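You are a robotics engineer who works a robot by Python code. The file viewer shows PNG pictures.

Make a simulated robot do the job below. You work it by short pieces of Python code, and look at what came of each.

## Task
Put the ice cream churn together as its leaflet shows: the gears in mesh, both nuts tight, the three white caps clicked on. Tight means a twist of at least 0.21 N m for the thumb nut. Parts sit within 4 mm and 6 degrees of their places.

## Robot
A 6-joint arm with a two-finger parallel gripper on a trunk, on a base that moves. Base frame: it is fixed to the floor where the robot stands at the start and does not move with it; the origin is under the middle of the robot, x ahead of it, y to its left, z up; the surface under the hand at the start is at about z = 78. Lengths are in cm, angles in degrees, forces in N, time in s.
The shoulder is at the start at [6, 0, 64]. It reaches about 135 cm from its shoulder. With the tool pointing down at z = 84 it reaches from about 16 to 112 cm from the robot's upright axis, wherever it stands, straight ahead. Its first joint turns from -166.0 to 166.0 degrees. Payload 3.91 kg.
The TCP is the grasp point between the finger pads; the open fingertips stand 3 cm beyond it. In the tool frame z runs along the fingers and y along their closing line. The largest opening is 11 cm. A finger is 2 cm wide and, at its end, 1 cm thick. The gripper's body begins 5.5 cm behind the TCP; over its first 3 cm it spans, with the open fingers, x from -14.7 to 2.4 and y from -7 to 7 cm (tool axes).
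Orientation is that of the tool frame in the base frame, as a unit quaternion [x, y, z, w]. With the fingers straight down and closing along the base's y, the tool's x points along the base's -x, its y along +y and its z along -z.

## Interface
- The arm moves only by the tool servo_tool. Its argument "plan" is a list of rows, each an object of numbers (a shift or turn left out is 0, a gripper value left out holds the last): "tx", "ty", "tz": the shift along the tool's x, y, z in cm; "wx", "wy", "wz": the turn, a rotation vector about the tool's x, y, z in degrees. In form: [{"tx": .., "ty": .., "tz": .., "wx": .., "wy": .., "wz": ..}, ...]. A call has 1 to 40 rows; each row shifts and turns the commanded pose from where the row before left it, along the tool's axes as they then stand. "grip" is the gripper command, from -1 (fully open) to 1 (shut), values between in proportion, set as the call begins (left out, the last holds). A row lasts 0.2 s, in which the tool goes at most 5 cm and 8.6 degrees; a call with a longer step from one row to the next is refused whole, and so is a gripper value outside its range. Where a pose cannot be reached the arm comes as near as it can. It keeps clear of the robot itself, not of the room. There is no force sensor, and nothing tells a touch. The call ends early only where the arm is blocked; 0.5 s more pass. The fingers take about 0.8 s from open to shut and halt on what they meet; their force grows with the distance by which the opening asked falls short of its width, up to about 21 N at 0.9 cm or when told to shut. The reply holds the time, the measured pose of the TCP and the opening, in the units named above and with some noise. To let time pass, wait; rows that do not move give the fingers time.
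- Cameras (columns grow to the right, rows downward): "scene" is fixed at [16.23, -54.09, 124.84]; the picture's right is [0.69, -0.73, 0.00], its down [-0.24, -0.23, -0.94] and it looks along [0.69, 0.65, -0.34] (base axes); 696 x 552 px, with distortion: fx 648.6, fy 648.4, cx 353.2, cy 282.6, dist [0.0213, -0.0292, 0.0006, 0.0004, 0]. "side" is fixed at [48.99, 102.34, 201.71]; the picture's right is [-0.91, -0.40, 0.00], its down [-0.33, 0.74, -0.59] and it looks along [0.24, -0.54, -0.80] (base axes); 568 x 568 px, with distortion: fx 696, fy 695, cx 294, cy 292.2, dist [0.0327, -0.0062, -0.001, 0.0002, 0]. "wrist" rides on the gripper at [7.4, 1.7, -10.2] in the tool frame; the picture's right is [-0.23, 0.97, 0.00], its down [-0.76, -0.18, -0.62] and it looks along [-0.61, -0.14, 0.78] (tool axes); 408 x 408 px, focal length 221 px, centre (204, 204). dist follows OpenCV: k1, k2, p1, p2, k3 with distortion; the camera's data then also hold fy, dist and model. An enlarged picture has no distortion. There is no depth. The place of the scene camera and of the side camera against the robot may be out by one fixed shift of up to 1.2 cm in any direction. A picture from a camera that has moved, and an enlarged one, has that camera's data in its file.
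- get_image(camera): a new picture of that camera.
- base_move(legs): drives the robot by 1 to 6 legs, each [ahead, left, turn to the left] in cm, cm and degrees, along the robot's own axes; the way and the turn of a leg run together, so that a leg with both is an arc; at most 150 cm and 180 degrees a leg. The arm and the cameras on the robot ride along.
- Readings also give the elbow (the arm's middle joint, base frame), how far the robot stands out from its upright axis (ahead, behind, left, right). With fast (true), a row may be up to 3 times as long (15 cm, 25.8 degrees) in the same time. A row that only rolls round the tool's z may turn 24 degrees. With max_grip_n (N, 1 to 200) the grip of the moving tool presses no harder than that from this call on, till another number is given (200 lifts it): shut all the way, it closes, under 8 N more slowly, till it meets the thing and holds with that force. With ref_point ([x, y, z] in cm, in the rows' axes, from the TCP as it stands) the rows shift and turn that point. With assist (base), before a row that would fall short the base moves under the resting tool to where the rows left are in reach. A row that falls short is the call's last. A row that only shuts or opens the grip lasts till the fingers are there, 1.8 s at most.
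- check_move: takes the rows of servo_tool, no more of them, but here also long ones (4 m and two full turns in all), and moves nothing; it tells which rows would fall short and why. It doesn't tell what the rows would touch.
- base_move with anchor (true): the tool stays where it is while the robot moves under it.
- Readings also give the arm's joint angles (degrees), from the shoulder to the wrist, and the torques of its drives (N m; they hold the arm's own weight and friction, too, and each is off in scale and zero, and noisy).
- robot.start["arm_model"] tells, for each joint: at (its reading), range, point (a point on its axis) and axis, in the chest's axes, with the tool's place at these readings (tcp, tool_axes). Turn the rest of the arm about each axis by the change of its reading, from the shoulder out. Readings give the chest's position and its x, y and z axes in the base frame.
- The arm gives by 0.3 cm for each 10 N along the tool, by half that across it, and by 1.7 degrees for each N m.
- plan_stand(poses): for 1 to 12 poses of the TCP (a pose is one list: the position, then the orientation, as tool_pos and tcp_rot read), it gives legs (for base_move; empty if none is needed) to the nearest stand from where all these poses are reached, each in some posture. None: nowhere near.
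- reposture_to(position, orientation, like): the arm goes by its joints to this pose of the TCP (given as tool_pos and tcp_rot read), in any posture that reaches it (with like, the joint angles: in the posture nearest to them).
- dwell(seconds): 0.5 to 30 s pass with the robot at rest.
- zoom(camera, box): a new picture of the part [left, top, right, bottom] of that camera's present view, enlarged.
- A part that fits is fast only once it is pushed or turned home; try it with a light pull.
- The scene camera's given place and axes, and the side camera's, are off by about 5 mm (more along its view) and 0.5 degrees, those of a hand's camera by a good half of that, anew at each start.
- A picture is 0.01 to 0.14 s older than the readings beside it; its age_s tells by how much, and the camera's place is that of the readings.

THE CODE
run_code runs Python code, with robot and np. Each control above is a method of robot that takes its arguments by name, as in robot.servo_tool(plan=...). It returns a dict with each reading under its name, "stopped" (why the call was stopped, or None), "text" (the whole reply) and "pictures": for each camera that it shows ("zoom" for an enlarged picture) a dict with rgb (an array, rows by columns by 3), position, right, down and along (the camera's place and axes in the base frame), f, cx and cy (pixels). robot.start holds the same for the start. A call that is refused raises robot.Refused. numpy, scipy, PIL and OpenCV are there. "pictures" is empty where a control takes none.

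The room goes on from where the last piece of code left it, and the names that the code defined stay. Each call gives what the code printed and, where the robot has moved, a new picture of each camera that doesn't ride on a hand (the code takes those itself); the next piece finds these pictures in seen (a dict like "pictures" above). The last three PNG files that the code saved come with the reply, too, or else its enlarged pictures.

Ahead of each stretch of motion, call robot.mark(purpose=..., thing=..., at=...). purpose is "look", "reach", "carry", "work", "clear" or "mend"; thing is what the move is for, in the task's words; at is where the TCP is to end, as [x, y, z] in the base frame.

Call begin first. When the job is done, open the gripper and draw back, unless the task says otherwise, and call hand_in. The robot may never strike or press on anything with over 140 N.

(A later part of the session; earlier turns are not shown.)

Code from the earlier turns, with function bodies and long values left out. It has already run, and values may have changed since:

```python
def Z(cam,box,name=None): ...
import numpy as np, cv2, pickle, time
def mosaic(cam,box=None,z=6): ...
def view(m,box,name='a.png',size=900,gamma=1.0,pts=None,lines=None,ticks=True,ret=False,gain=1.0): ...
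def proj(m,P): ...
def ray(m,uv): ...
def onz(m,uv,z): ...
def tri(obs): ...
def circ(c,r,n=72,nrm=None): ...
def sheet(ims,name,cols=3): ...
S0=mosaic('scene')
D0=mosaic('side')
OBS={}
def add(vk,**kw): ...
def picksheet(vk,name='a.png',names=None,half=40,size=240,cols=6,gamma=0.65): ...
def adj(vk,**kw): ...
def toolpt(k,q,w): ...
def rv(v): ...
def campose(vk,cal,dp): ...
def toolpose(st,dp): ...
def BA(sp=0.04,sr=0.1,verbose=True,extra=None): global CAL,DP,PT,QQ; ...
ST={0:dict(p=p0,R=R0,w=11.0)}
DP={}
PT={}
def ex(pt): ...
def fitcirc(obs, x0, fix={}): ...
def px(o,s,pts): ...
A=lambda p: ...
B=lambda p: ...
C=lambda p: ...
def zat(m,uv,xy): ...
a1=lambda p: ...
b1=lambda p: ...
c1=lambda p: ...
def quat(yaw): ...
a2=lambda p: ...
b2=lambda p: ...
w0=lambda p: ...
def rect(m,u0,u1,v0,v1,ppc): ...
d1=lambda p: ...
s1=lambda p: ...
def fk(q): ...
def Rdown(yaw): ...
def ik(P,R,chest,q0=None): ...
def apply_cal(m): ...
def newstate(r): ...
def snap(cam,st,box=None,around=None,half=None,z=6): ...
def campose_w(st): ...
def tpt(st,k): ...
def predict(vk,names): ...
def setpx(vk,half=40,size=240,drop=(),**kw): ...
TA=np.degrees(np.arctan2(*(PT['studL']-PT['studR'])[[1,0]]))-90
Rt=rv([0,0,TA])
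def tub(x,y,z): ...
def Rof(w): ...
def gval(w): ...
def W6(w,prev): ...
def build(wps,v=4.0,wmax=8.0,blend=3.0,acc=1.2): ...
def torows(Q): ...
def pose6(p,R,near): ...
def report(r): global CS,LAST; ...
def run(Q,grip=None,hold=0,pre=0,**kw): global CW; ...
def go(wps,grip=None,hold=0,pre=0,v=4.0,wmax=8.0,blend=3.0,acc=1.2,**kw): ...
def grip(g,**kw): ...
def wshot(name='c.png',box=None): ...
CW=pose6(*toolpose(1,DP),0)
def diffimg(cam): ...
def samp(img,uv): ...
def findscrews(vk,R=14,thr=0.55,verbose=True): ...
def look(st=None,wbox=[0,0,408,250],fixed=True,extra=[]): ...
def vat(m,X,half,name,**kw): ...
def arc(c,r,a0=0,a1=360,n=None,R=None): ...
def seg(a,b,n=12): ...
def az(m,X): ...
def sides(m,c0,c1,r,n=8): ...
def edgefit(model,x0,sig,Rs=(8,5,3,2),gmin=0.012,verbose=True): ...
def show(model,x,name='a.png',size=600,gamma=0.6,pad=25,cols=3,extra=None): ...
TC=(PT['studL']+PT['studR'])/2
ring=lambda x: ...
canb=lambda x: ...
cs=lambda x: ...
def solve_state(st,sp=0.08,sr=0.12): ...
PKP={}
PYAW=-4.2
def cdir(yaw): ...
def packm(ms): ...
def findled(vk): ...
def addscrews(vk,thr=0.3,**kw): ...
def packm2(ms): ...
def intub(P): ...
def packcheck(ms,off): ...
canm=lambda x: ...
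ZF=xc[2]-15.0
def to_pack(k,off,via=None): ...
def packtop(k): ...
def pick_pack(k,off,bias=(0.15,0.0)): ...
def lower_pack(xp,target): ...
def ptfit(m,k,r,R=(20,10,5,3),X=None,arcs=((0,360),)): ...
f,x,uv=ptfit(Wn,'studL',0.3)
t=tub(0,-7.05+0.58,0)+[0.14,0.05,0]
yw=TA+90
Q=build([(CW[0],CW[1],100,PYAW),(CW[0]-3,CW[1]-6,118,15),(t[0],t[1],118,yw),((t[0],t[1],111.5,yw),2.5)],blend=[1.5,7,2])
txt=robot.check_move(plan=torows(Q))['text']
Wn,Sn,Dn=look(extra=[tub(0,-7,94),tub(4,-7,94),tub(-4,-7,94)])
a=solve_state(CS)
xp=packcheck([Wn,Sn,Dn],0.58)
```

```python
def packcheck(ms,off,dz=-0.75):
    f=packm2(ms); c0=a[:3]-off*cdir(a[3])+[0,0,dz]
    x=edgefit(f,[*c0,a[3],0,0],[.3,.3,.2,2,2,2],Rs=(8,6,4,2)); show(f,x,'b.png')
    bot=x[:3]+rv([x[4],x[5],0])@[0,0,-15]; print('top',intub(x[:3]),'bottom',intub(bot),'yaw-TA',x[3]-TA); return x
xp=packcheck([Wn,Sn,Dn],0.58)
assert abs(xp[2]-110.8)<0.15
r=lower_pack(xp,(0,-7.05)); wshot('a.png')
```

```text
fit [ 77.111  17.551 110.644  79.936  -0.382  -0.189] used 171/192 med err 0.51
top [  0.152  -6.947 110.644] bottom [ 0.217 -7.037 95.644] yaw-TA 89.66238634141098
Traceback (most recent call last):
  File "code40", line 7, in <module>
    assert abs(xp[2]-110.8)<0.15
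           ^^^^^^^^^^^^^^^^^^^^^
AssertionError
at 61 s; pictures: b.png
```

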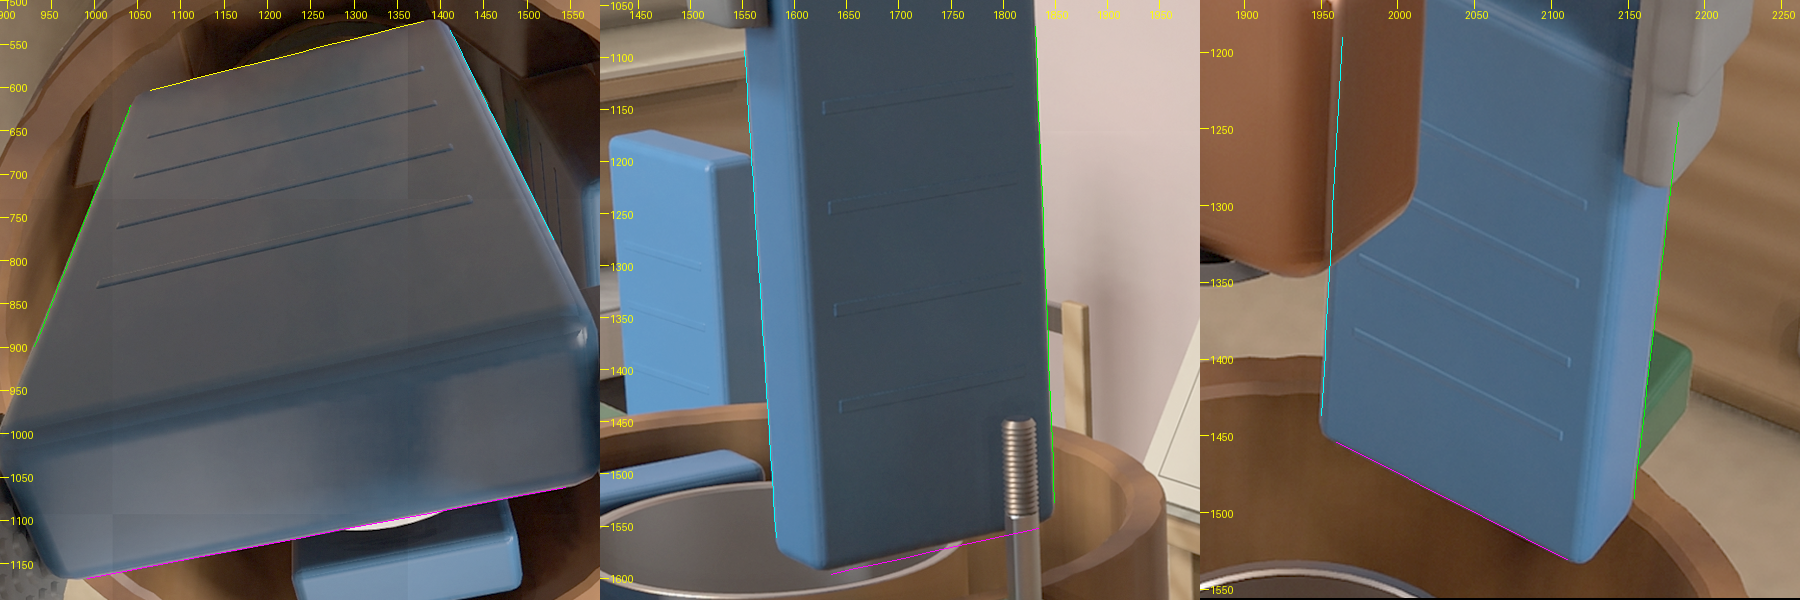

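```python
xp[2]+=0.06
r=lower_pack(xp,(0,-7.05)); wshot('a.png')
Wn,Sn,Dn=look(wbox=[110,40,290,210]); a=solve_state(CS)
f,x,uv=ptfit(Wn,'studR',0.3); show(f,x,'b.png',size=500,pad=50); print(PT['studR'])
```

```text
corr [-0.203 -0.003] 16.62931213449312
st 24 t 63.6 cmd [76.98 18.09 94.84 80.27] read-cmd [ 0.2  -0.07  4.77 -0.09 -0.63 -2.63] w 6.77 stopped stopped in row 11: the arm was blocked; the commanded pose is now the measured one
   q [4.3, -11.0, 0.0, 108.8, -0.5, 79.4, -84.2] tau [0.05, -15.46, 0.08, -22.24, -0.01, -0.1, 0.09]
    ['stopped in row 11: the arm was blocked; the commanded pose is now the measured one']
wrist-cmd [ 0.16  0.03  4.66  0.   -0.83 -2.64]
S24 {'fLp': [2.4, 3.4], 'fLm': [2.2, 3.3], 'led': [2.4, 3.1], 'sA': [2.8, 3.3], 'sB': [2.8, 3.1], 'sC': [2.2, 2.4], 'sD': [2.1, 2.4]}
D24 {}
actual [77.22 17.98 99.54 80.24 -0.7  -2.66] actual-cmd [ 0.25 -0.11  4.7  -0.03 -0.7  -2.66]
fit [76.056 12.502  0.33 ] used 34/61 med err 0.57
[76.08  12.405 99.891]
at 64 s; pictures: scene, side, a.png, b.png
```

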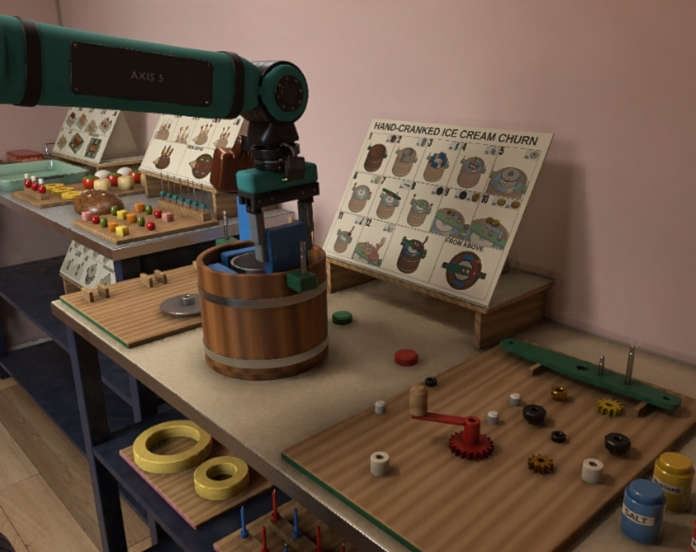

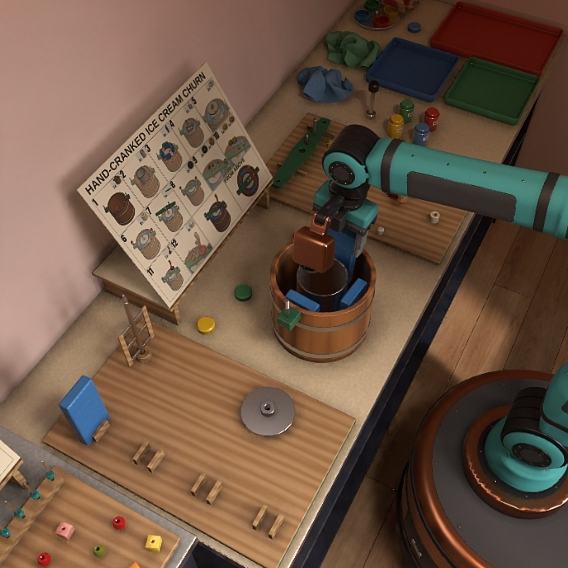

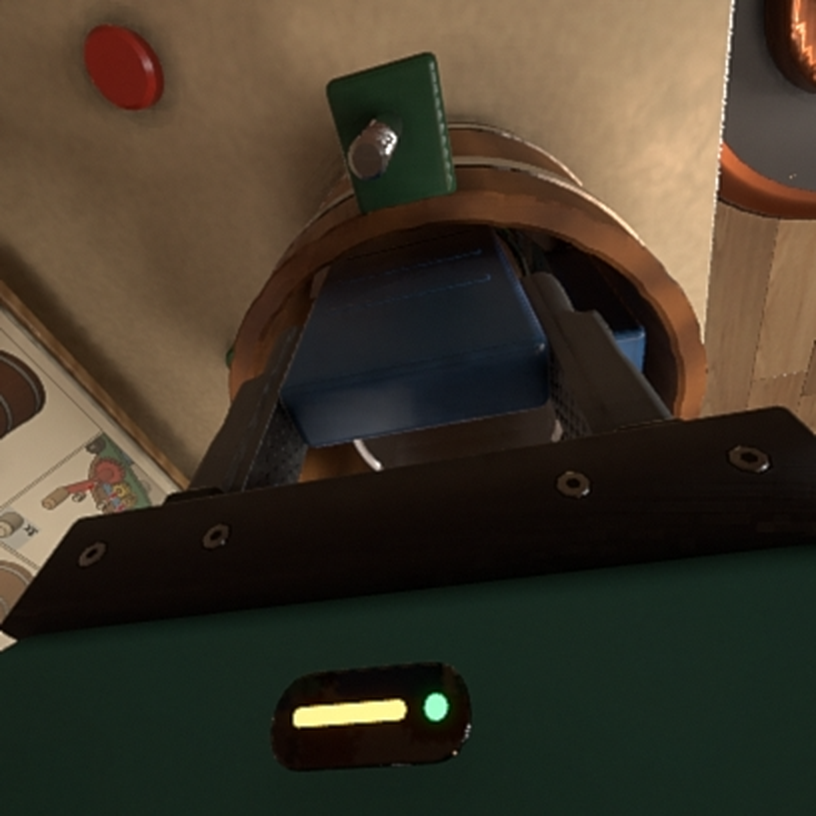

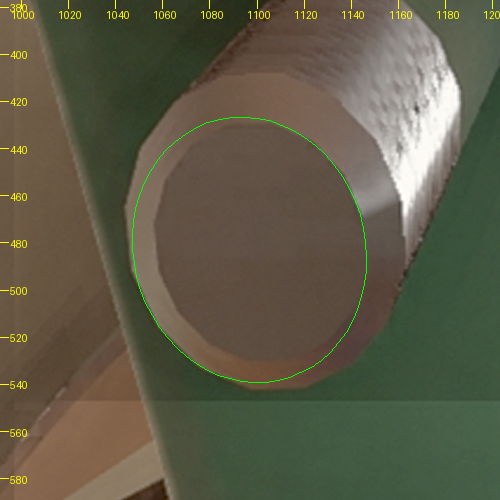

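```python
CW=a.copy(); ST[CS]['cmd']=CW.copy()
snap('wrist',CS,[80,60,340,240]); snap('scene',CS,around=circ(tub(0,0,96),13),half=5); snap('side',CS,around=circ(tub(0,0,95),13),half=5)
view(Wn,[700,500,1800,1450],'a.png',size=1100,gamma=0.5,ticks=2)
vat(Sn,tub(0,0,97),380,'b.png',size=1000,gamma=0.6,pts=proj(Sn,[PT['studL'],PT['studR']]),ticks=2)
vat(Dn,tub(0,0,95),330,'c.png',size=1000,gamma=0.55,pts=proj(Dn,[PT['studL'],PT['studR']]),ticks=2)
```

```text
a.png origin 700 500 scale 1.0000
b.png origin 1189 1076 scale 1.3158
c.png origin 1611 1301 scale 1.5152
at 64 s; pictures: a.png, b.png, c.png
```

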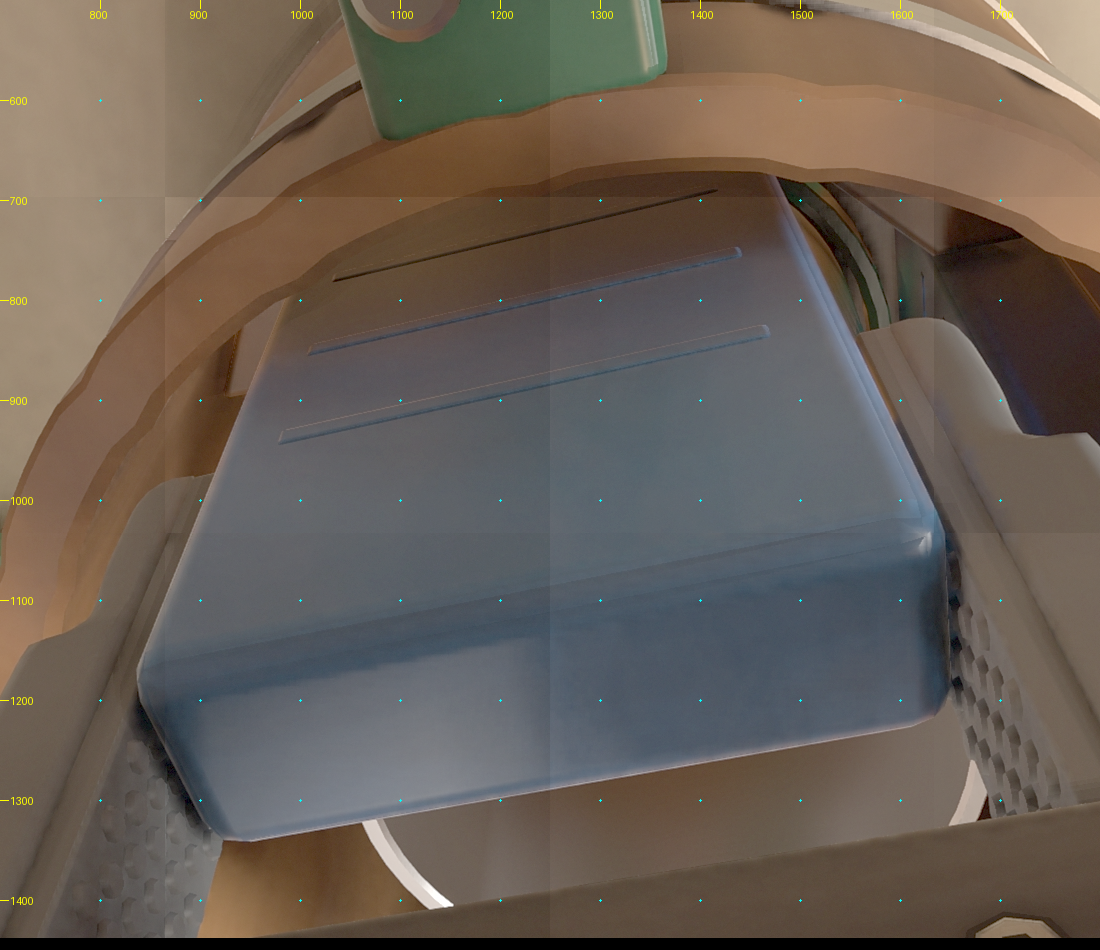

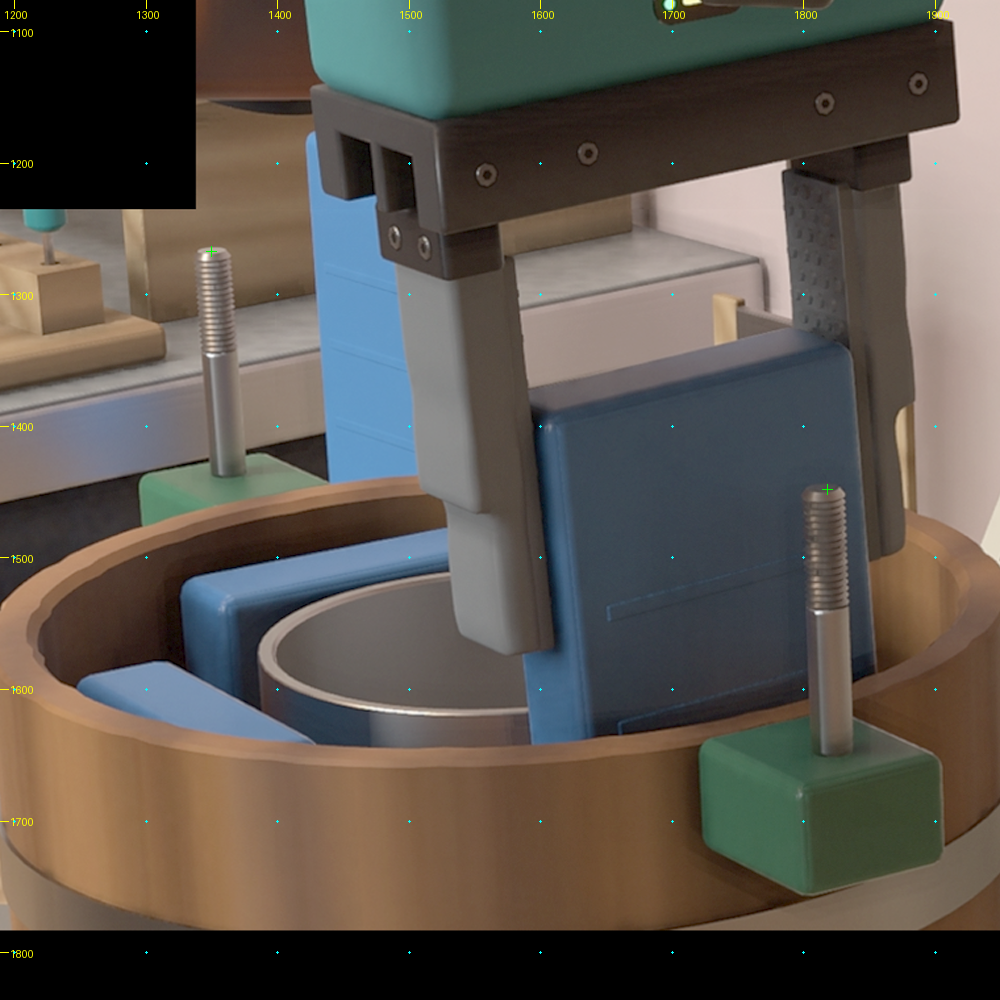

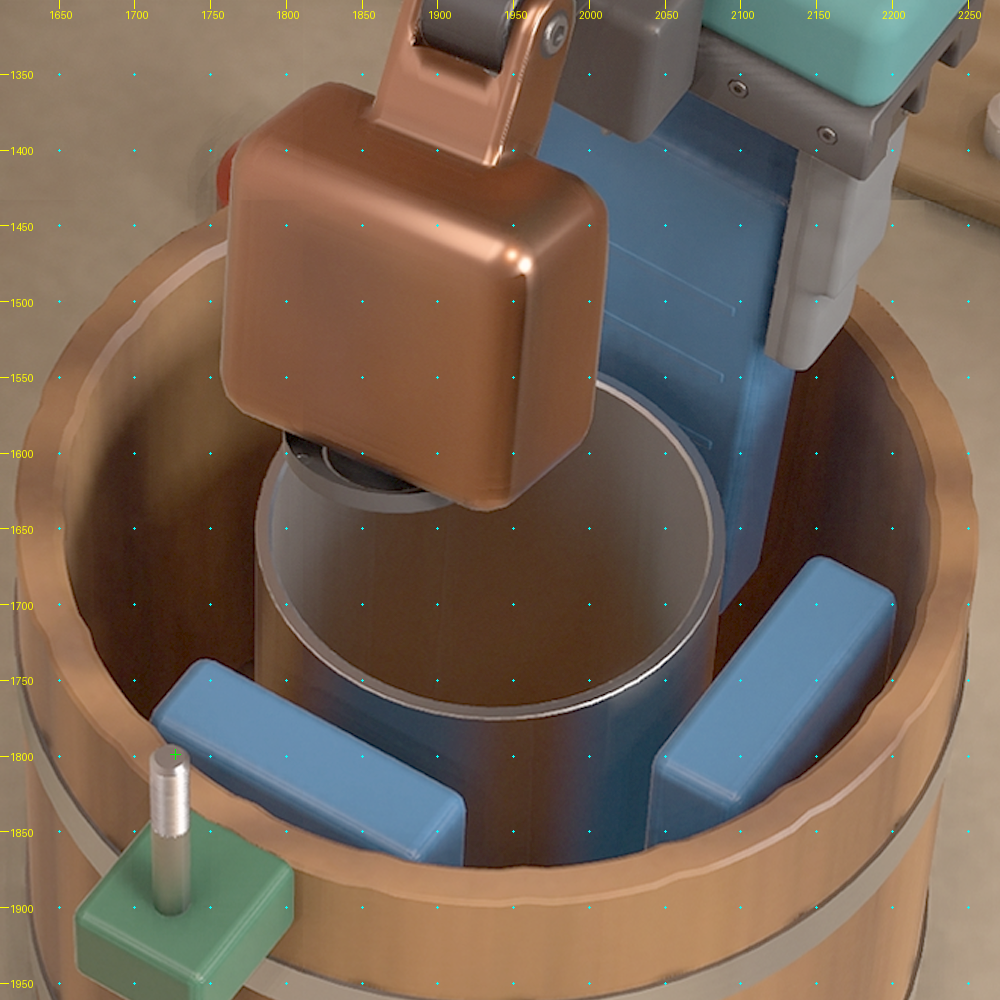

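```python
def studfit(k,ms,X=None,Rs=(6,4,2),name=None,zr=(0.3,4.5)):
    X=PT[k] if X is None else X
    def f(x):
        out=[]
        for m in ms:
            if m['cam']=='wrist': out+=[(m,arc([x[0],x[1],X[2]],0.297))]
            else:
                out+=[(m,L) for L in sides(m,[x[0],x[1],X[2]-zr[0]],[x[0],x[1],X[2]-zr[1]],0.395,n=14)]
                a0=az(m,X); out+=[(m,arc([x[0],x[1],X[2]],0.3,a0+110,a0+250,n=10))]
        return out
    x=edgefit(f,X[:2],[.2,.2],Rs=Rs)
    if name: show(f,x,name,size=450)
    return np.array([x[0],x[1],X[2]])
print('start',studfit('studL',[S0,D0]),studfit('studR',[S0,D0]),PT['studL'],PT['studR'])
sL=studfit('studL',[Sn,Dn],name='b.png'); sR=studfit('studR',[Sn,Wn],X=PT['studR']+[0,.08,0],name='c.png')
print(sL-PT['studL'],sR-PT['studR'],np.linalg.norm(sL-sR))
def packm3(x):
    M=packm2([Wn,Sn,Dn])(x); out=[]
    def ext(P,z0,z1): a_,b_=P[0],P[-1]; return seg(a_+(b_-a_)*(z0-2.8)/11.6,a_+(b_-a_)*(z1-2.8)/11.6,20)
    out+=[(Wn,ext(M[0][1],0.5,7)),(Wn,ext(M[1][1],0.5,7)),M[2]]
    out+=[(Sn,ext(M[4][1],4.2,6)),(Sn,ext(M[5][1],4.2,6)),(Dn,ext(M[7][1],5,14.4))]
    c=np.array(x[:3]); R=rv([x[4],x[5],0])@rv([0,0,x[3]])
    out+=[(Sn,seg(c+R@[0.85,-2.5,-0.01],c+R@[0.85,2,-0.01]))]
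    return out
Ra=toolpose(CS,DP)[1]; c0=a[:3]+Ra@[0.55,0,-0.95]
xp=edgefit(packm3,[*c0,a[3],a[4],a[5]],[.3,.3,.5,2,2,2],Rs=(25,14,8,4,2)); show(packm3,xp)
bot=xp[:3]+rv([xp[4],xp[5],0])@[0,0,-15]; print('top',intub(xp[:3]),'bottom',intub(bot),'in tool',Ra.T@(xp[:3]-a[:3]))
```

```text
fit [80.191 36.441] used 74/78 med err 0.27
fit [76.069 12.41 ] used 77/78 med err 0.39
start [80.191 36.441 99.887] [76.069 12.41  99.891] [80.189 36.442 99.887] [76.08  12.405 99.891]
fit [80.278 36.529] used 72/78 med err 0.36
fit [76.084 12.524] used 55/100 med err 0.31
[0.089 0.086 0.   ] [0.004 0.119 0.   ] 24.367799375469566
fit [ 77.113  17.627 100.531  80.852  -0.242  -3.048] used 104/124 med err 0.45
top [  0.141  -6.871 100.531] bottom [ 0.938 -6.799 85.552] in tool [ 0.373  0.001 -0.995]
at 64 s; pictures: b.png, c.png, a.png
```

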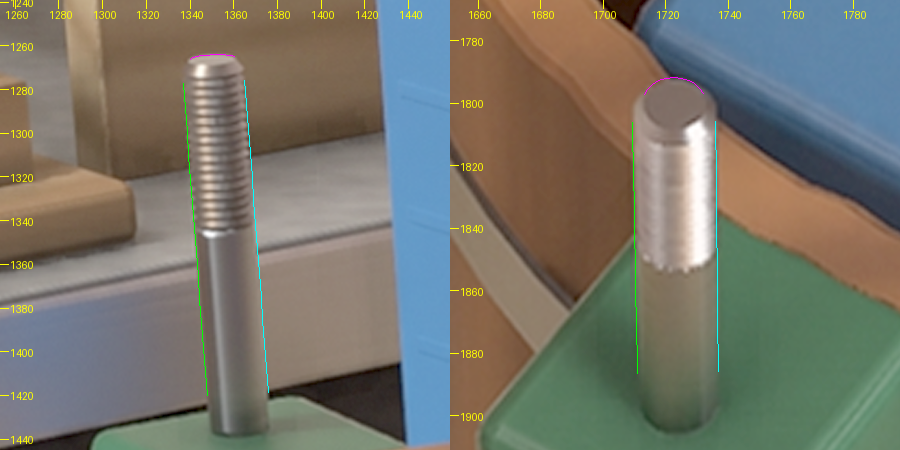

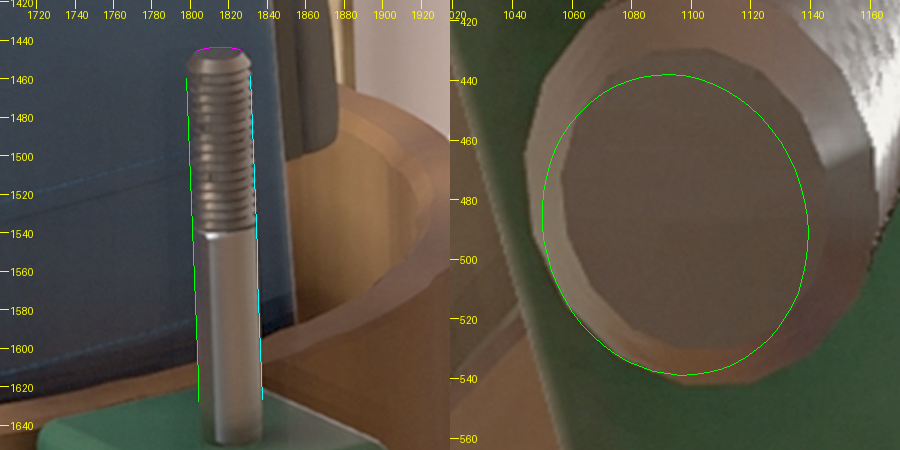

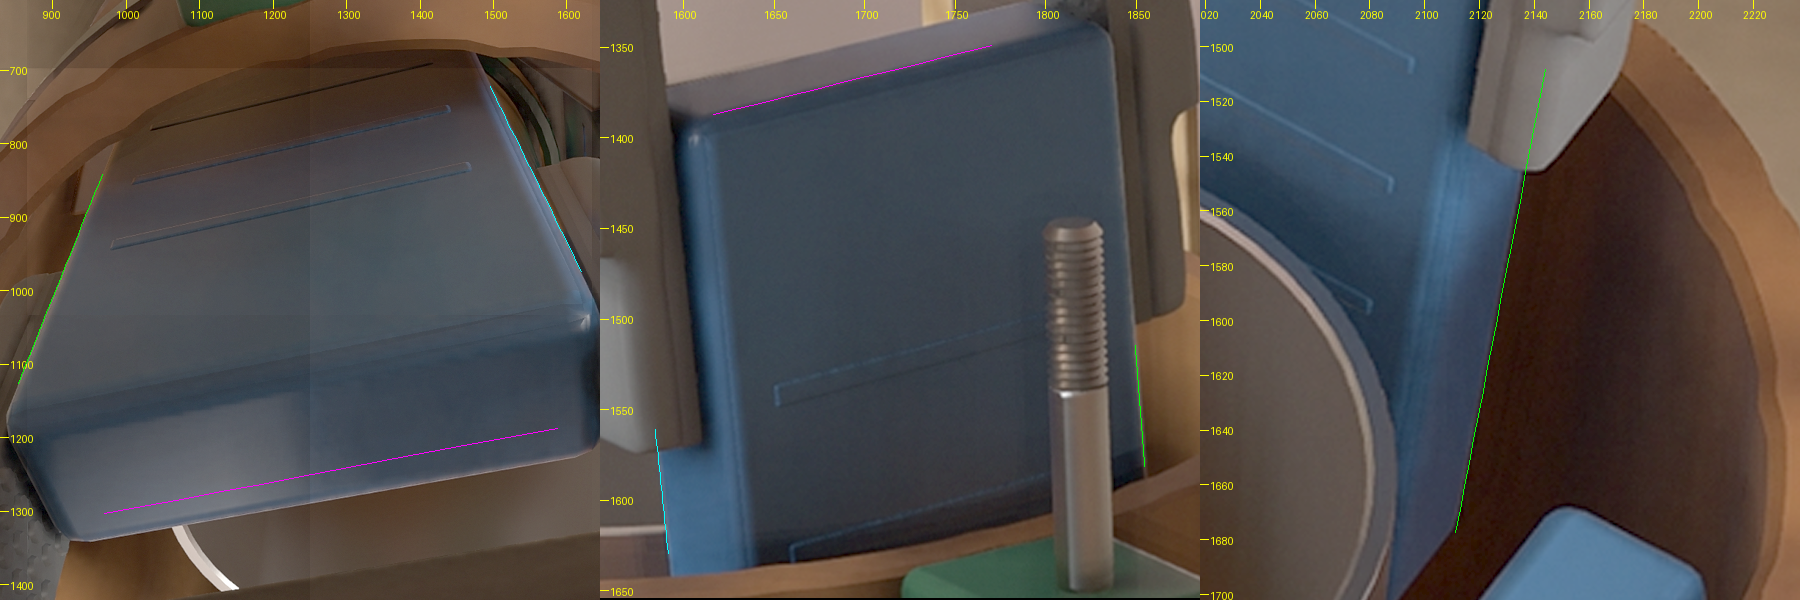

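```python
ef2=r'''
def edgescore(model,x0):
    """returns a function that scores a parameter vector by the edge strength along the model"""
    cache={}
    for m,_ in model(x0):
        if id(m) in cache: continue
        allp=np.concatenate([proj(mm,P) for mm,P in model(x0) if mm is m]); H,W=m['rgb'].shape[:2]
        lo=np.clip(allp.min(0)-120,0,[W-2,H-2]).astype(int); hi=np.clip(allp.max(0)+120,lo+2,[W,H]).astype(int)
        raw=m['rgb'][lo[1]:hi[1],lo[0]:hi[0]].astype(np.float32); a=cv2.GaussianBlur(np.sqrt(raw/255+0.01),(0,0),1.0)
        ok=cv2.erode((raw.sum(2)>0).astype(np.uint8),np.ones((9,9))).astype(np.float32)[...,None]
        gx=cv2.Sobel(a,cv2.CV_32F,1,0)/8*ok; gy=cv2.Sobel(a,cv2.CV_32F,0,1)/8*ok
        J=np.stack([(gx*gx).mean(2),(gx*gy).mean(2),(gy*gy).mean(2)],-1); cache[id(m)]=(lo,J)
    def score(x):
        s=0;N=0
        for m,P in model(x):
            lo,J=cache[id(m)]; uv=proj(m,P); t=np.gradient(uv,axis=0); t/=np.linalg.norm(t,axis=1,keepdims=True)+1e-9
            q=(uv-lo-0.5).astype(np.float32); j=cv2.remap(J,q[None,:,0],q[None,:,1],cv2.INTER_LINEAR)[0]
            gn=np.sqrt(np.maximum(j[:,0]*t[:,1]**2-2*j[:,1]*t[:,0]*t[:,1]+j[:,2]*t[:,0]**2,0)); gt=np.sqrt(np.maximum(j[:,0]+j[:,2]-gn**2,0))
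            g=np.maximum(gn-gt,0); s+=(g/(g+0.012)).sum(); N+=len(g)
        return s/N
    return score
def gfit(model,x0,sig,rng,Rs=(3,2),verbose=True):
    """rng: {index:(half range, step)} grid search, then local fit"""
    import itertools
    sc=edgescore(model,x0); x0=np.array(x0,float); best=(-1,None); ks=list(rng)
    for d in itertools.product(*[np.arange(-rng[k][0],rng[k][0]+1e-9,rng[k][1]) for k in ks]):
        x=x0.copy(); x[ks]+=d; s=sc(x)
        if s>best[0]: best=(s,x)
    x=edgefit(model,best[1],sig,Rs=Rs,verbose=False)
    if verbose: print('gfit',x.round(3),'score %.2f'%sc(x))
    return x
def studm(ms,z):
    def f(x):
        out=[]; X=np.array([x[0],x[1],z])
        for m in ms:
            a0=az(m,X)
            if m['cam']=='wrist': out+=[(m,arc(X,0.297)),(m,arc(X-[0,0,0.1],0.395,a0+90,a0+270))]+[(m,L) for L in sides(m,X-[0,0,.2],X-[0,0,2],0.395)]
            else:
                out+=[(m,L) for L in sides(m,X-[0,0,.3],X-[0,0,2.0 if STUD_SHORT else 4.5],0.39,n=14)]
                out+=[(m,arc(X,0.3,a0+110,a0+250,n=10))]
        return out
    return f
STUD_SHORT=False
'''
open('ef2.py','w').write(ef2); exec(ef2)
f=studm([Wn,Sn],PT['studR'][2]); x=gfit(f,PT['studR'][:2],[.2,.2],{0:(.2,.02),1:(.2,.02)}); show(f,x,'c.png',size=450); sR=np.r_[x,PT['studR'][2]]
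print(sL-PT['studL'],sR-PT['studR'],np.linalg.norm(sL-sR))
c0=a[:3]+Ra@[0.5,0,-1.5]
xp=gfit(packm3,[*c0,a[3],a[4],-2.9],[.3,.3,.5,2,2,2],{1:(.2,.04),2:(.3,.04)},Rs=(6,4,2)); show(packm3,xp)
bot=xp[:3]+rv([xp[4],xp[5],0])@[0,0,-15]; print('top',intub(xp[:3]),'bottom',intub(bot),'in tool',Ra.T@(xp[:3]-a[:3]))
```

```text
gfit [76.019 12.493] score 0.58
[0.089 0.086 0.   ] [-0.062  0.088  0.   ] 24.410179080487136
gfit [ 77.088  17.654 101.053  80.228  -0.389  -2.929] score 0.70
top [  0.112  -6.849 101.053] bottom [ 0.884 -6.819 86.073] in tool [ 0.352  0.006 -1.518]
at 64 s; pictures: c.png, a.png
```

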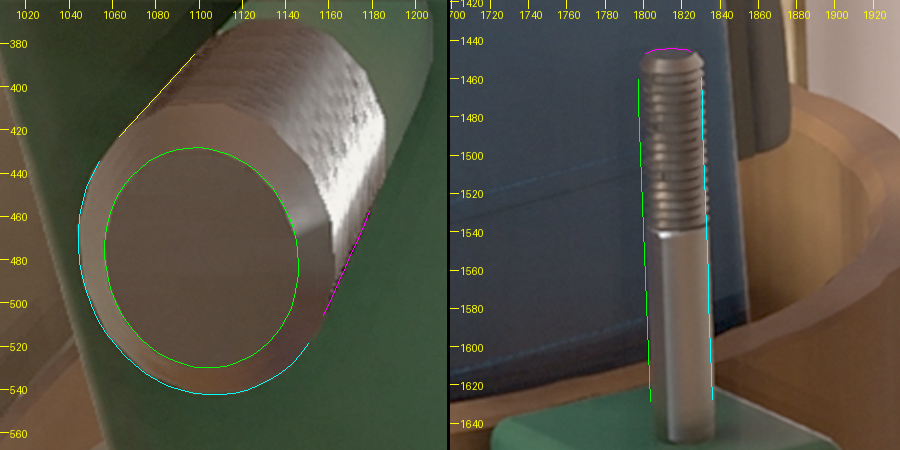

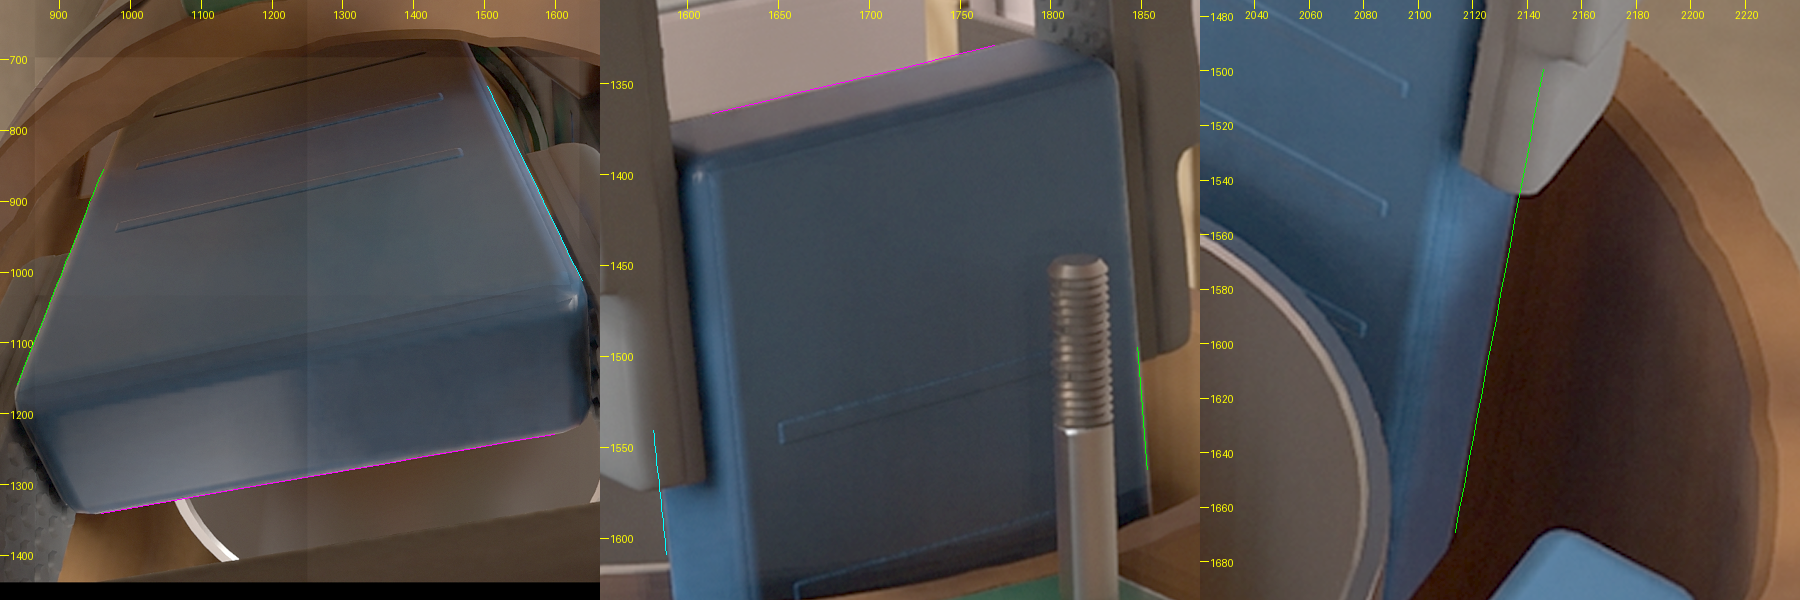

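```python
def settub(sL,sR):
    global TC,TA,Rt,SL,SR
    SL,SR=np.array(sL),np.array(sR); TC=(SL+SR)/2; TA=np.degrees(np.arctan2(*(SL-SR)[[1,0]]))-90; Rt=rv([0,0,TA]); print('tub',TC,TA,np.linalg.norm(SL-SR))
settub(sL,sR)
def cmd_for(Pnow,Rnow,Pwant,Rwant):
    """commanded pose that takes a held part from its present pose to the wanted one"""
    pa,Ra=toolpose(CS,DP); dR=Rwant@Rnow.T; p2=Pwant+dR@(pa-Pnow)
    return pose6(CW[:3]+(p2-pa),dR@Rof(CW),CW[3])
Rp=rv([xp[4],xp[5],0])@rv([0,0,xp[3]])
w=cmd_for(xp[:3],Rp,tub(0,-6.98,100.25),rv([0,0,TA+90])); print(CW,w)
robot.mark(purpose='mend',thing='ice pack',at=[w[0],w[1],92.5])
r=go([(tuple(w),1.0)],wmax=4)
Wn,Sn,Dn=look(wbox=[100,40,320,240],extra=[tub(0,-7,86),SL,SR]); a=solve_state(CS); Ra=toolpose(CS,DP)[1]
c0=a[:3]+Ra@[0.352,0,-1.52]
xp=gfit(packm3,[*c0,a[3],a[4]+.3,a[5]-.27],[.3,.3,.5,2,2,2],{1:(.08,.04),2:(.08,.04)},Rs=(6,4,2)); show(packm3,xp)
bot=xp[:3]+rv([xp[4],xp[5],0])@[0,0,-15]; print('top',intub(xp[:3]),'bottom',intub(bot),'yaw',xp[3]-TA,'in tool',Ra.T@(xp[:3]-a[:3]))
```

```text
tub [78.148 24.511 99.889] -10.049447263754615 24.410179080487136
[77.224 17.982 99.536 80.241 -0.696 -2.658] [76.99  17.976 98.73  79.972 -0.306  0.272]
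st 25 t 64.9 cmd [76.99 17.98 98.73 79.97] read-cmd [0.01 0.01 0.09 0.37 0.33 0.05] w 6.79 stopped None
   q [4.4, -10.2, 0.0, 108.8, -0.1, 81.5, -84.4] tau [-0.06, -17.17, 0.08, -22.26, 0.08, -0.02, 0.14]
wrist-cmd [-0.26  0.08  0.14  0.37  0.16  0.13]
S25 {'fLp': [-0.4, 0.4], 'fLm': [-0.5, 0.5], 'led': [-0.8, 0.9], 'sA': [-0.7, 0.6], 'sB': [-0.7, 0.6], 'sC': [-0.7, 0.3], 'sD': [-0.6, 0.4]}
D25 {}
actual [76.98 17.98 98.81 80.35 -0.03  0.34] actual-cmd [-0.01  0.01  0.08  0.38  0.28  0.07]
gfit [ 76.926  17.64  100.328  80.377   0.149   0.144] score 0.64
top [ -0.004  -6.979 100.328] bottom [-0.048 -6.947 85.328] yaw 90.42615107793377 in tool [ 0.35   0.001 -1.519]
at 65 s; pictures: scene, side, a.png
```

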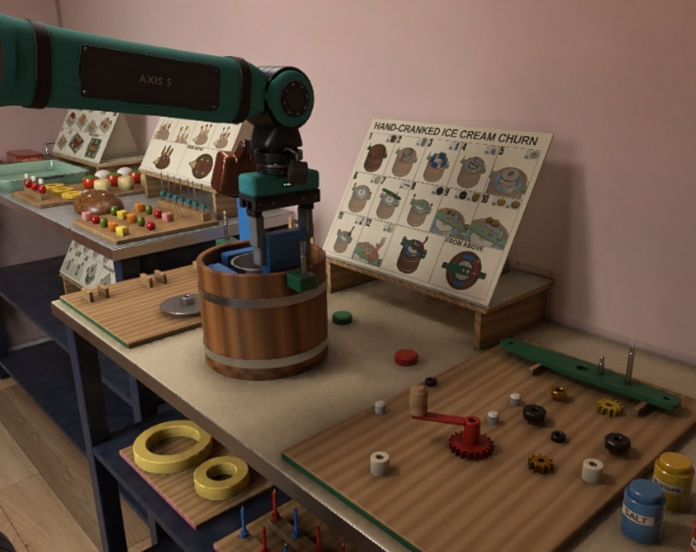

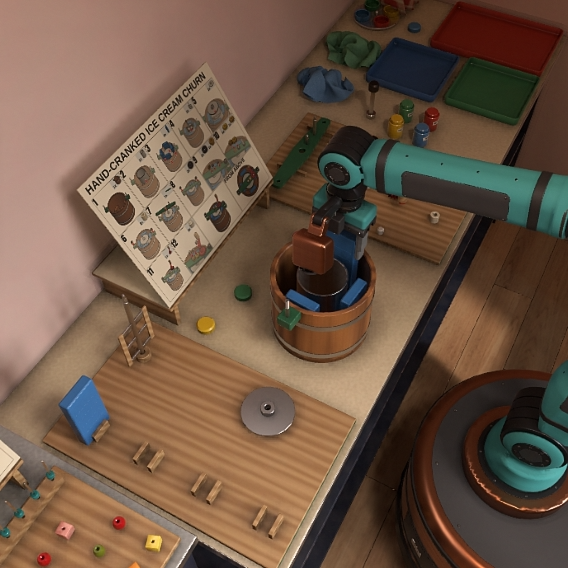

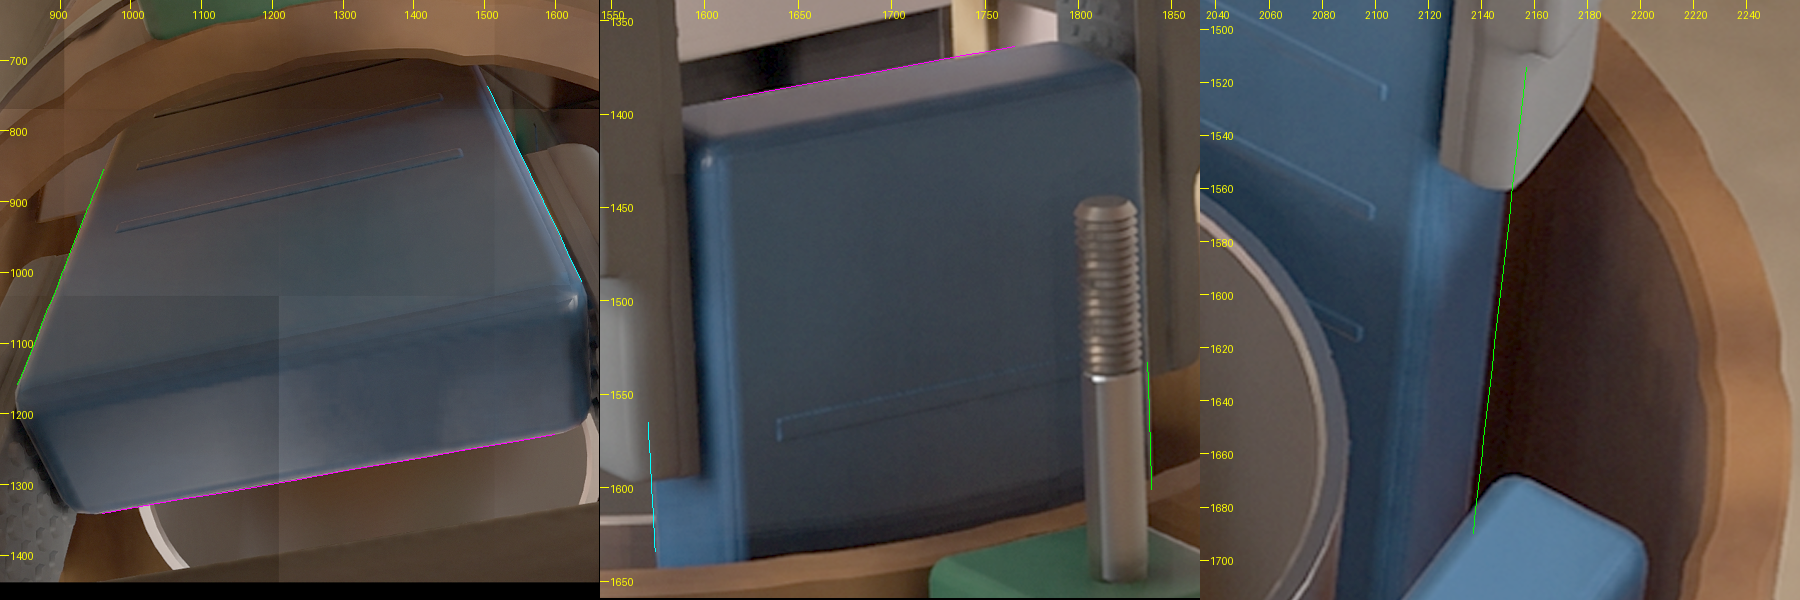

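```python
zend=CW[2]-(xp[2]-15-ZF)-0.03
robot.mark(purpose='carry',thing='ice pack',at=[CW[0],CW[1],zend])
r=go([((CW[0],CW[1],CW[2]-1.4),0.5)])
assert r['tool_pos'][2]-CW[2]<0.35 and r['stopped'] is None
r=go([((CW[0],CW[1]-0.02,zend),1.2)]); wshot('a.png')
```

```text
st 26 t 66.2 cmd [76.99 17.98 97.33 79.97] read-cmd [0.07 0.03 0.15 0.37 0.33 0.05] w 6.79 stopped None
   q [4.5, -10.1, 0.0, 110.2, -0.1, 80.0, -84.5] tau [0.22, -17.16, 0.09, -21.56, 0.14, 0.07, 0.02]
st 27 t 67.7 cmd [76.99 17.96 92.45 79.97] read-cmd [ 0.05 -0.2   0.15  0.37  0.25 -0.02] w 6.79 stopped None
   q [4.5, -9.5, 0.0, 114.7, -0.2, 74.8, -84.4] tau [-0.59, -15.9, 0.2, -20.37, 0.06, -0.06, 0.03]
at 68 s; pictures: scene, side, a.png
```

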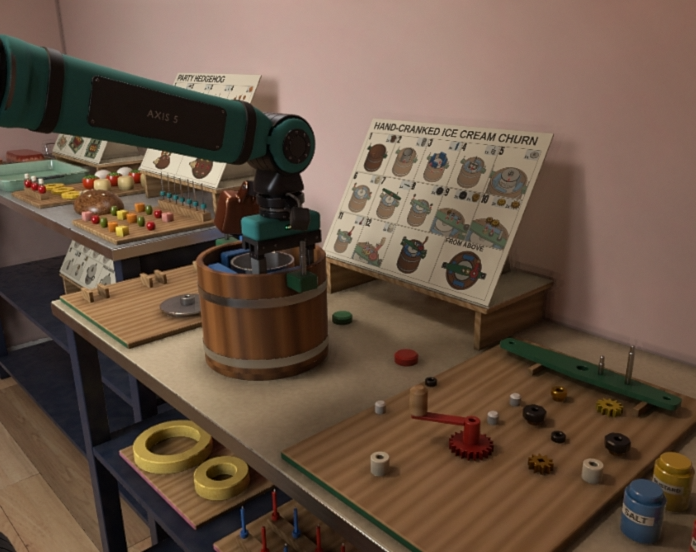

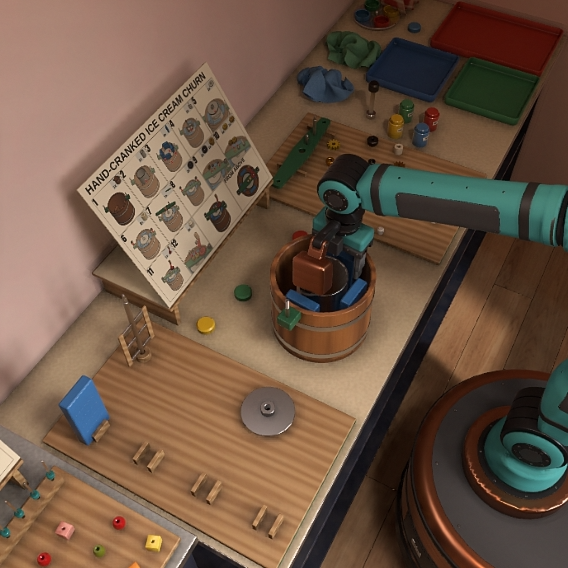

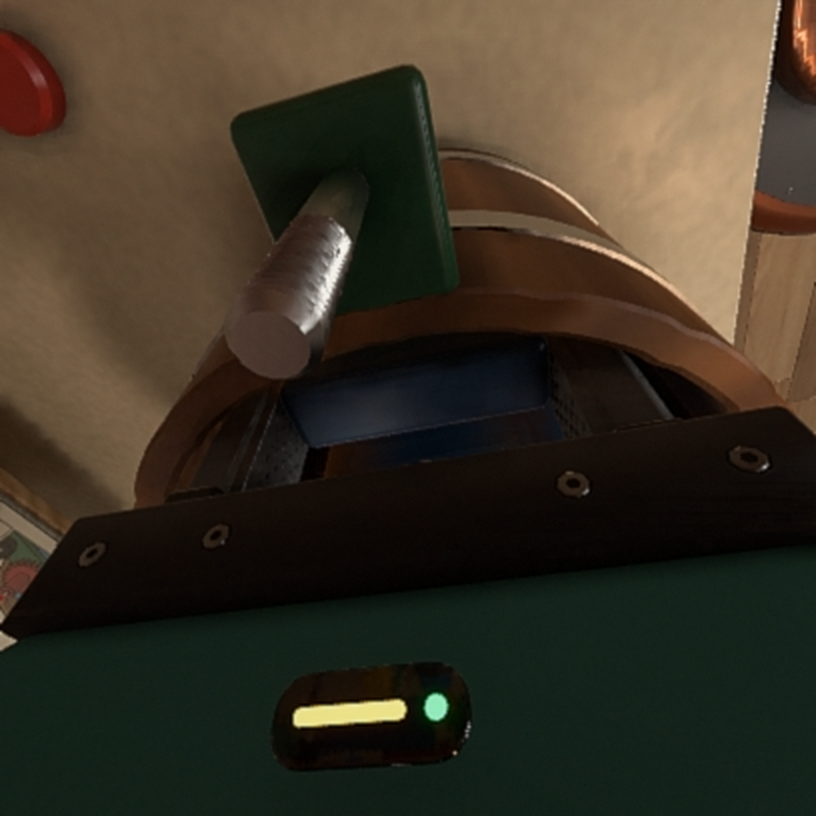

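```python
Wn,Sn,Dn=look(wbox=[100,70,200,200],extra=[SL,SR]); a=solve_state(CS)
f=studm([Wn],SR[2]); x=gfit(f,SR[:2],[.2,.2],{0:(.12,.01),1:(.12,.01)}); show(f,x,'c.png',size=450); print(SR)
CW[3]+=0.37; CW[4]+=0.28
def to_pack(k,off):
    g=PKP[k]+off*cdir(PYAW)
    robot.mark(purpose='clear',thing='ice pack',at=[CW[0],CW[1],105])
    grip(gval(7.2))
    robot.mark(purpose='reach',thing='ice pack',at=[g[0],g[1],94.8])
    w=[((CW[0],CW[1],99),2.5),(CW[0],CW[1],107.5,CW[3],0,0),(g[0]-1,g[1],105.5,PYAW),((g[0]+.15,g[1]+.1,99.5,PYAW),2.5)]
    Q=build(w,blend=[1,3.5,3]); txt=robot.check_move(plan=torows(Q))['text']; assert 'every row' in txt,txt
    r=run(Q)
to_pack(4,-0.6)
Wn=snap('wrist',CS,[100,50,320,210]); solve_state(CS); xk=packtop(4)
```

```text
wrist-cmd [-0.22  0.1   0.01  0.35  0.02 -0.02]
S27 {'fLp': [-7.0, -0.3], 'fLm': [-7.0, -0.3], 'led': [-7.3, 0.3], 'sA': [-7.5, 0.1], 'sB': [-7.3, 0.1], 'sC': [-7.1, -0.4], 'sD': [-6.9, 0.0]}
D27 {}
actual [76.94 17.9  92.59 80.32 -0.13  0.25] actual-cmd [-0.05 -0.06  0.15  0.35  0.17 -0.02]
gfit [76.032 12.464] score 0.37
[76.019 12.493 99.891]
st 28 t 68.4 cmd [76.99 17.96 92.45 80.34] read-cmd [ 0.02 -0.07  0.15  0.   -0.03 -0.02] w 7.19 stopped None
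   q [4.5, -9.5, 0.0, 114.8, -0.2, 74.9, -84.4] tau [0.03, -16.09, 0.11, -21.18, 0.13, 0.21, -0.04]
st 29 t 74.1 cmd [106.84  65.24  99.5   -4.2 ] read-cmd [ 0.34 -0.1  -0.06 -0.04 -0.57  0.02] w 7.19 stopped None
   q [-28.6, 32.2, 0.0, 53.4, -0.4, 94.4, 33.2] tau [0.13, -56.68, 0.02, -20.64, -0.16, 0.0, 0.0]
actual [107.21  65.15  99.41  -4.26  -0.52   0.1 ] actual-cmd [ 0.37 -0.09 -0.09 -0.06 -0.52  0.1 ]
Traceback (most recent call last):
  File "code47", line 14, in <module>
    Wn=snap('wrist',CS,[100,50,320,210]); solve_state(CS); xk=packtop(4)
                                                              ~~~~~~~^^^
  File "code35", line 14, in packtop
    x=edgefit(g,[*PKP[k][:2],PYAW],[.3,.3,2],Rs=(16,8,4,2)); show(g,x,size=700); print('vs fixed cams',x[:2]-PKP[k][:2]); return x
ValueError: operands could not be broadcast together with shapes (20,2) (5,2)
at 74 s; pictures: scene, side, c.png
```

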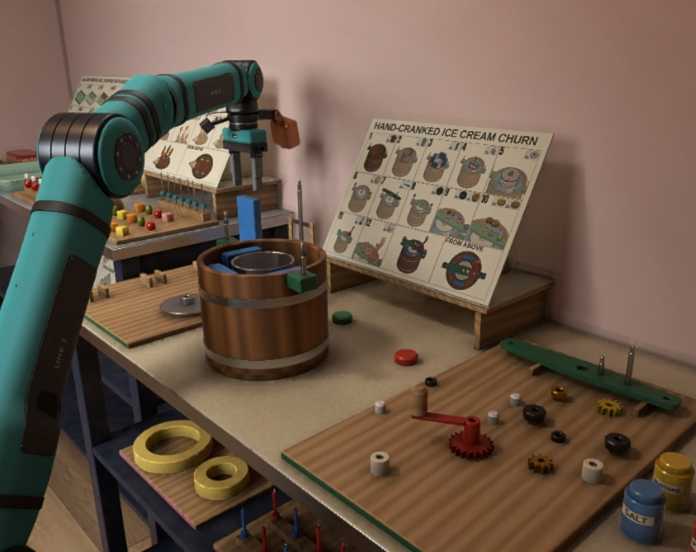

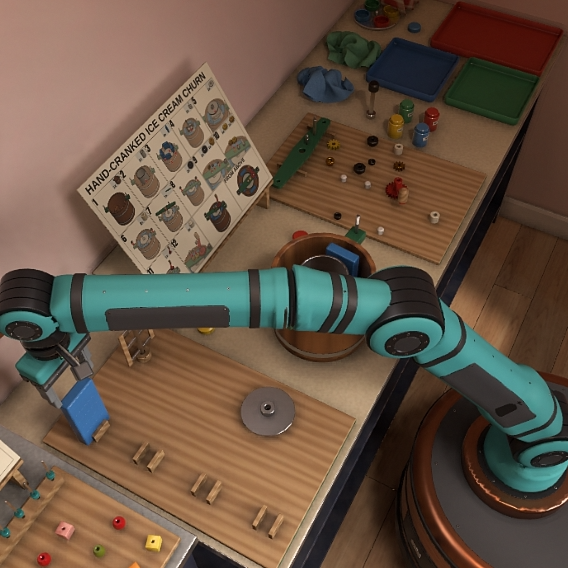

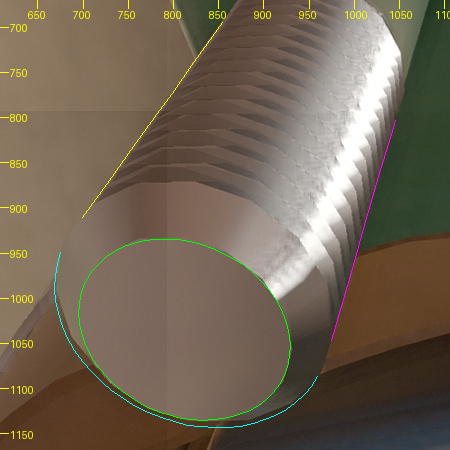

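```python
cn=ST[28]['cmd'].copy(); co=cn.copy(); co[3]-=0.37; co[4]-=0.28
dR=Rof(co)@Rof(cn).T
CW=pose6(cn[:3]+dR@(CW[:3]-cn[:3]),dR@Rof(CW),CW[3]); ST[CS]['cmd']=CW.copy(); print(CW)
Wn,Sn,Dn=look(extra=[PKP[4],PKP[4]-[0,0,15]]); a=solve_state(CS)
def packm4(x):
    M=packm2([Wn,Sn,Dn])([x[0],x[1],x[2],x[3],0,0]); return M[:4]+M[4:6]+M[7:9]
xk=gfit(packm4,[*PKP[4][:2],94.05,PYAW],[.3,.3,.1,2],{0:(.2,.04),1:(.2,.04)},Rs=(5,3,2)); show(packm4,xk); print(PKP[4])
```

```text
[107.139  65.084  99.268  -4.569  -0.282  -0.   ]
wrist-cmd [ 0.13  0.09  0.08  0.29 -0.14  0.23]
S29 {'fRp': [1.9, 2.7], 'fRm': [2.2, 2.6], 'sA': [1.9, 2.0], 'sB': [1.9, 2.0], 'sC': [2.0, 2.3], 'sD': [2.0, 2.4]}
D29 {'led': [3.7, -1.6], 'sC': [4.0, -1.6], 'sD': [3.9, -1.6]}
actual [107.2   65.04  99.34  -4.26  -0.48   0.09] actual-cmd [ 0.06 -0.04  0.07  0.31 -0.2   0.09]
gfit [107.281  65.078  94.011  -4.213] score 0.64
[107.283  65.099  93.934]
at 74 s; pictures: a.png
```

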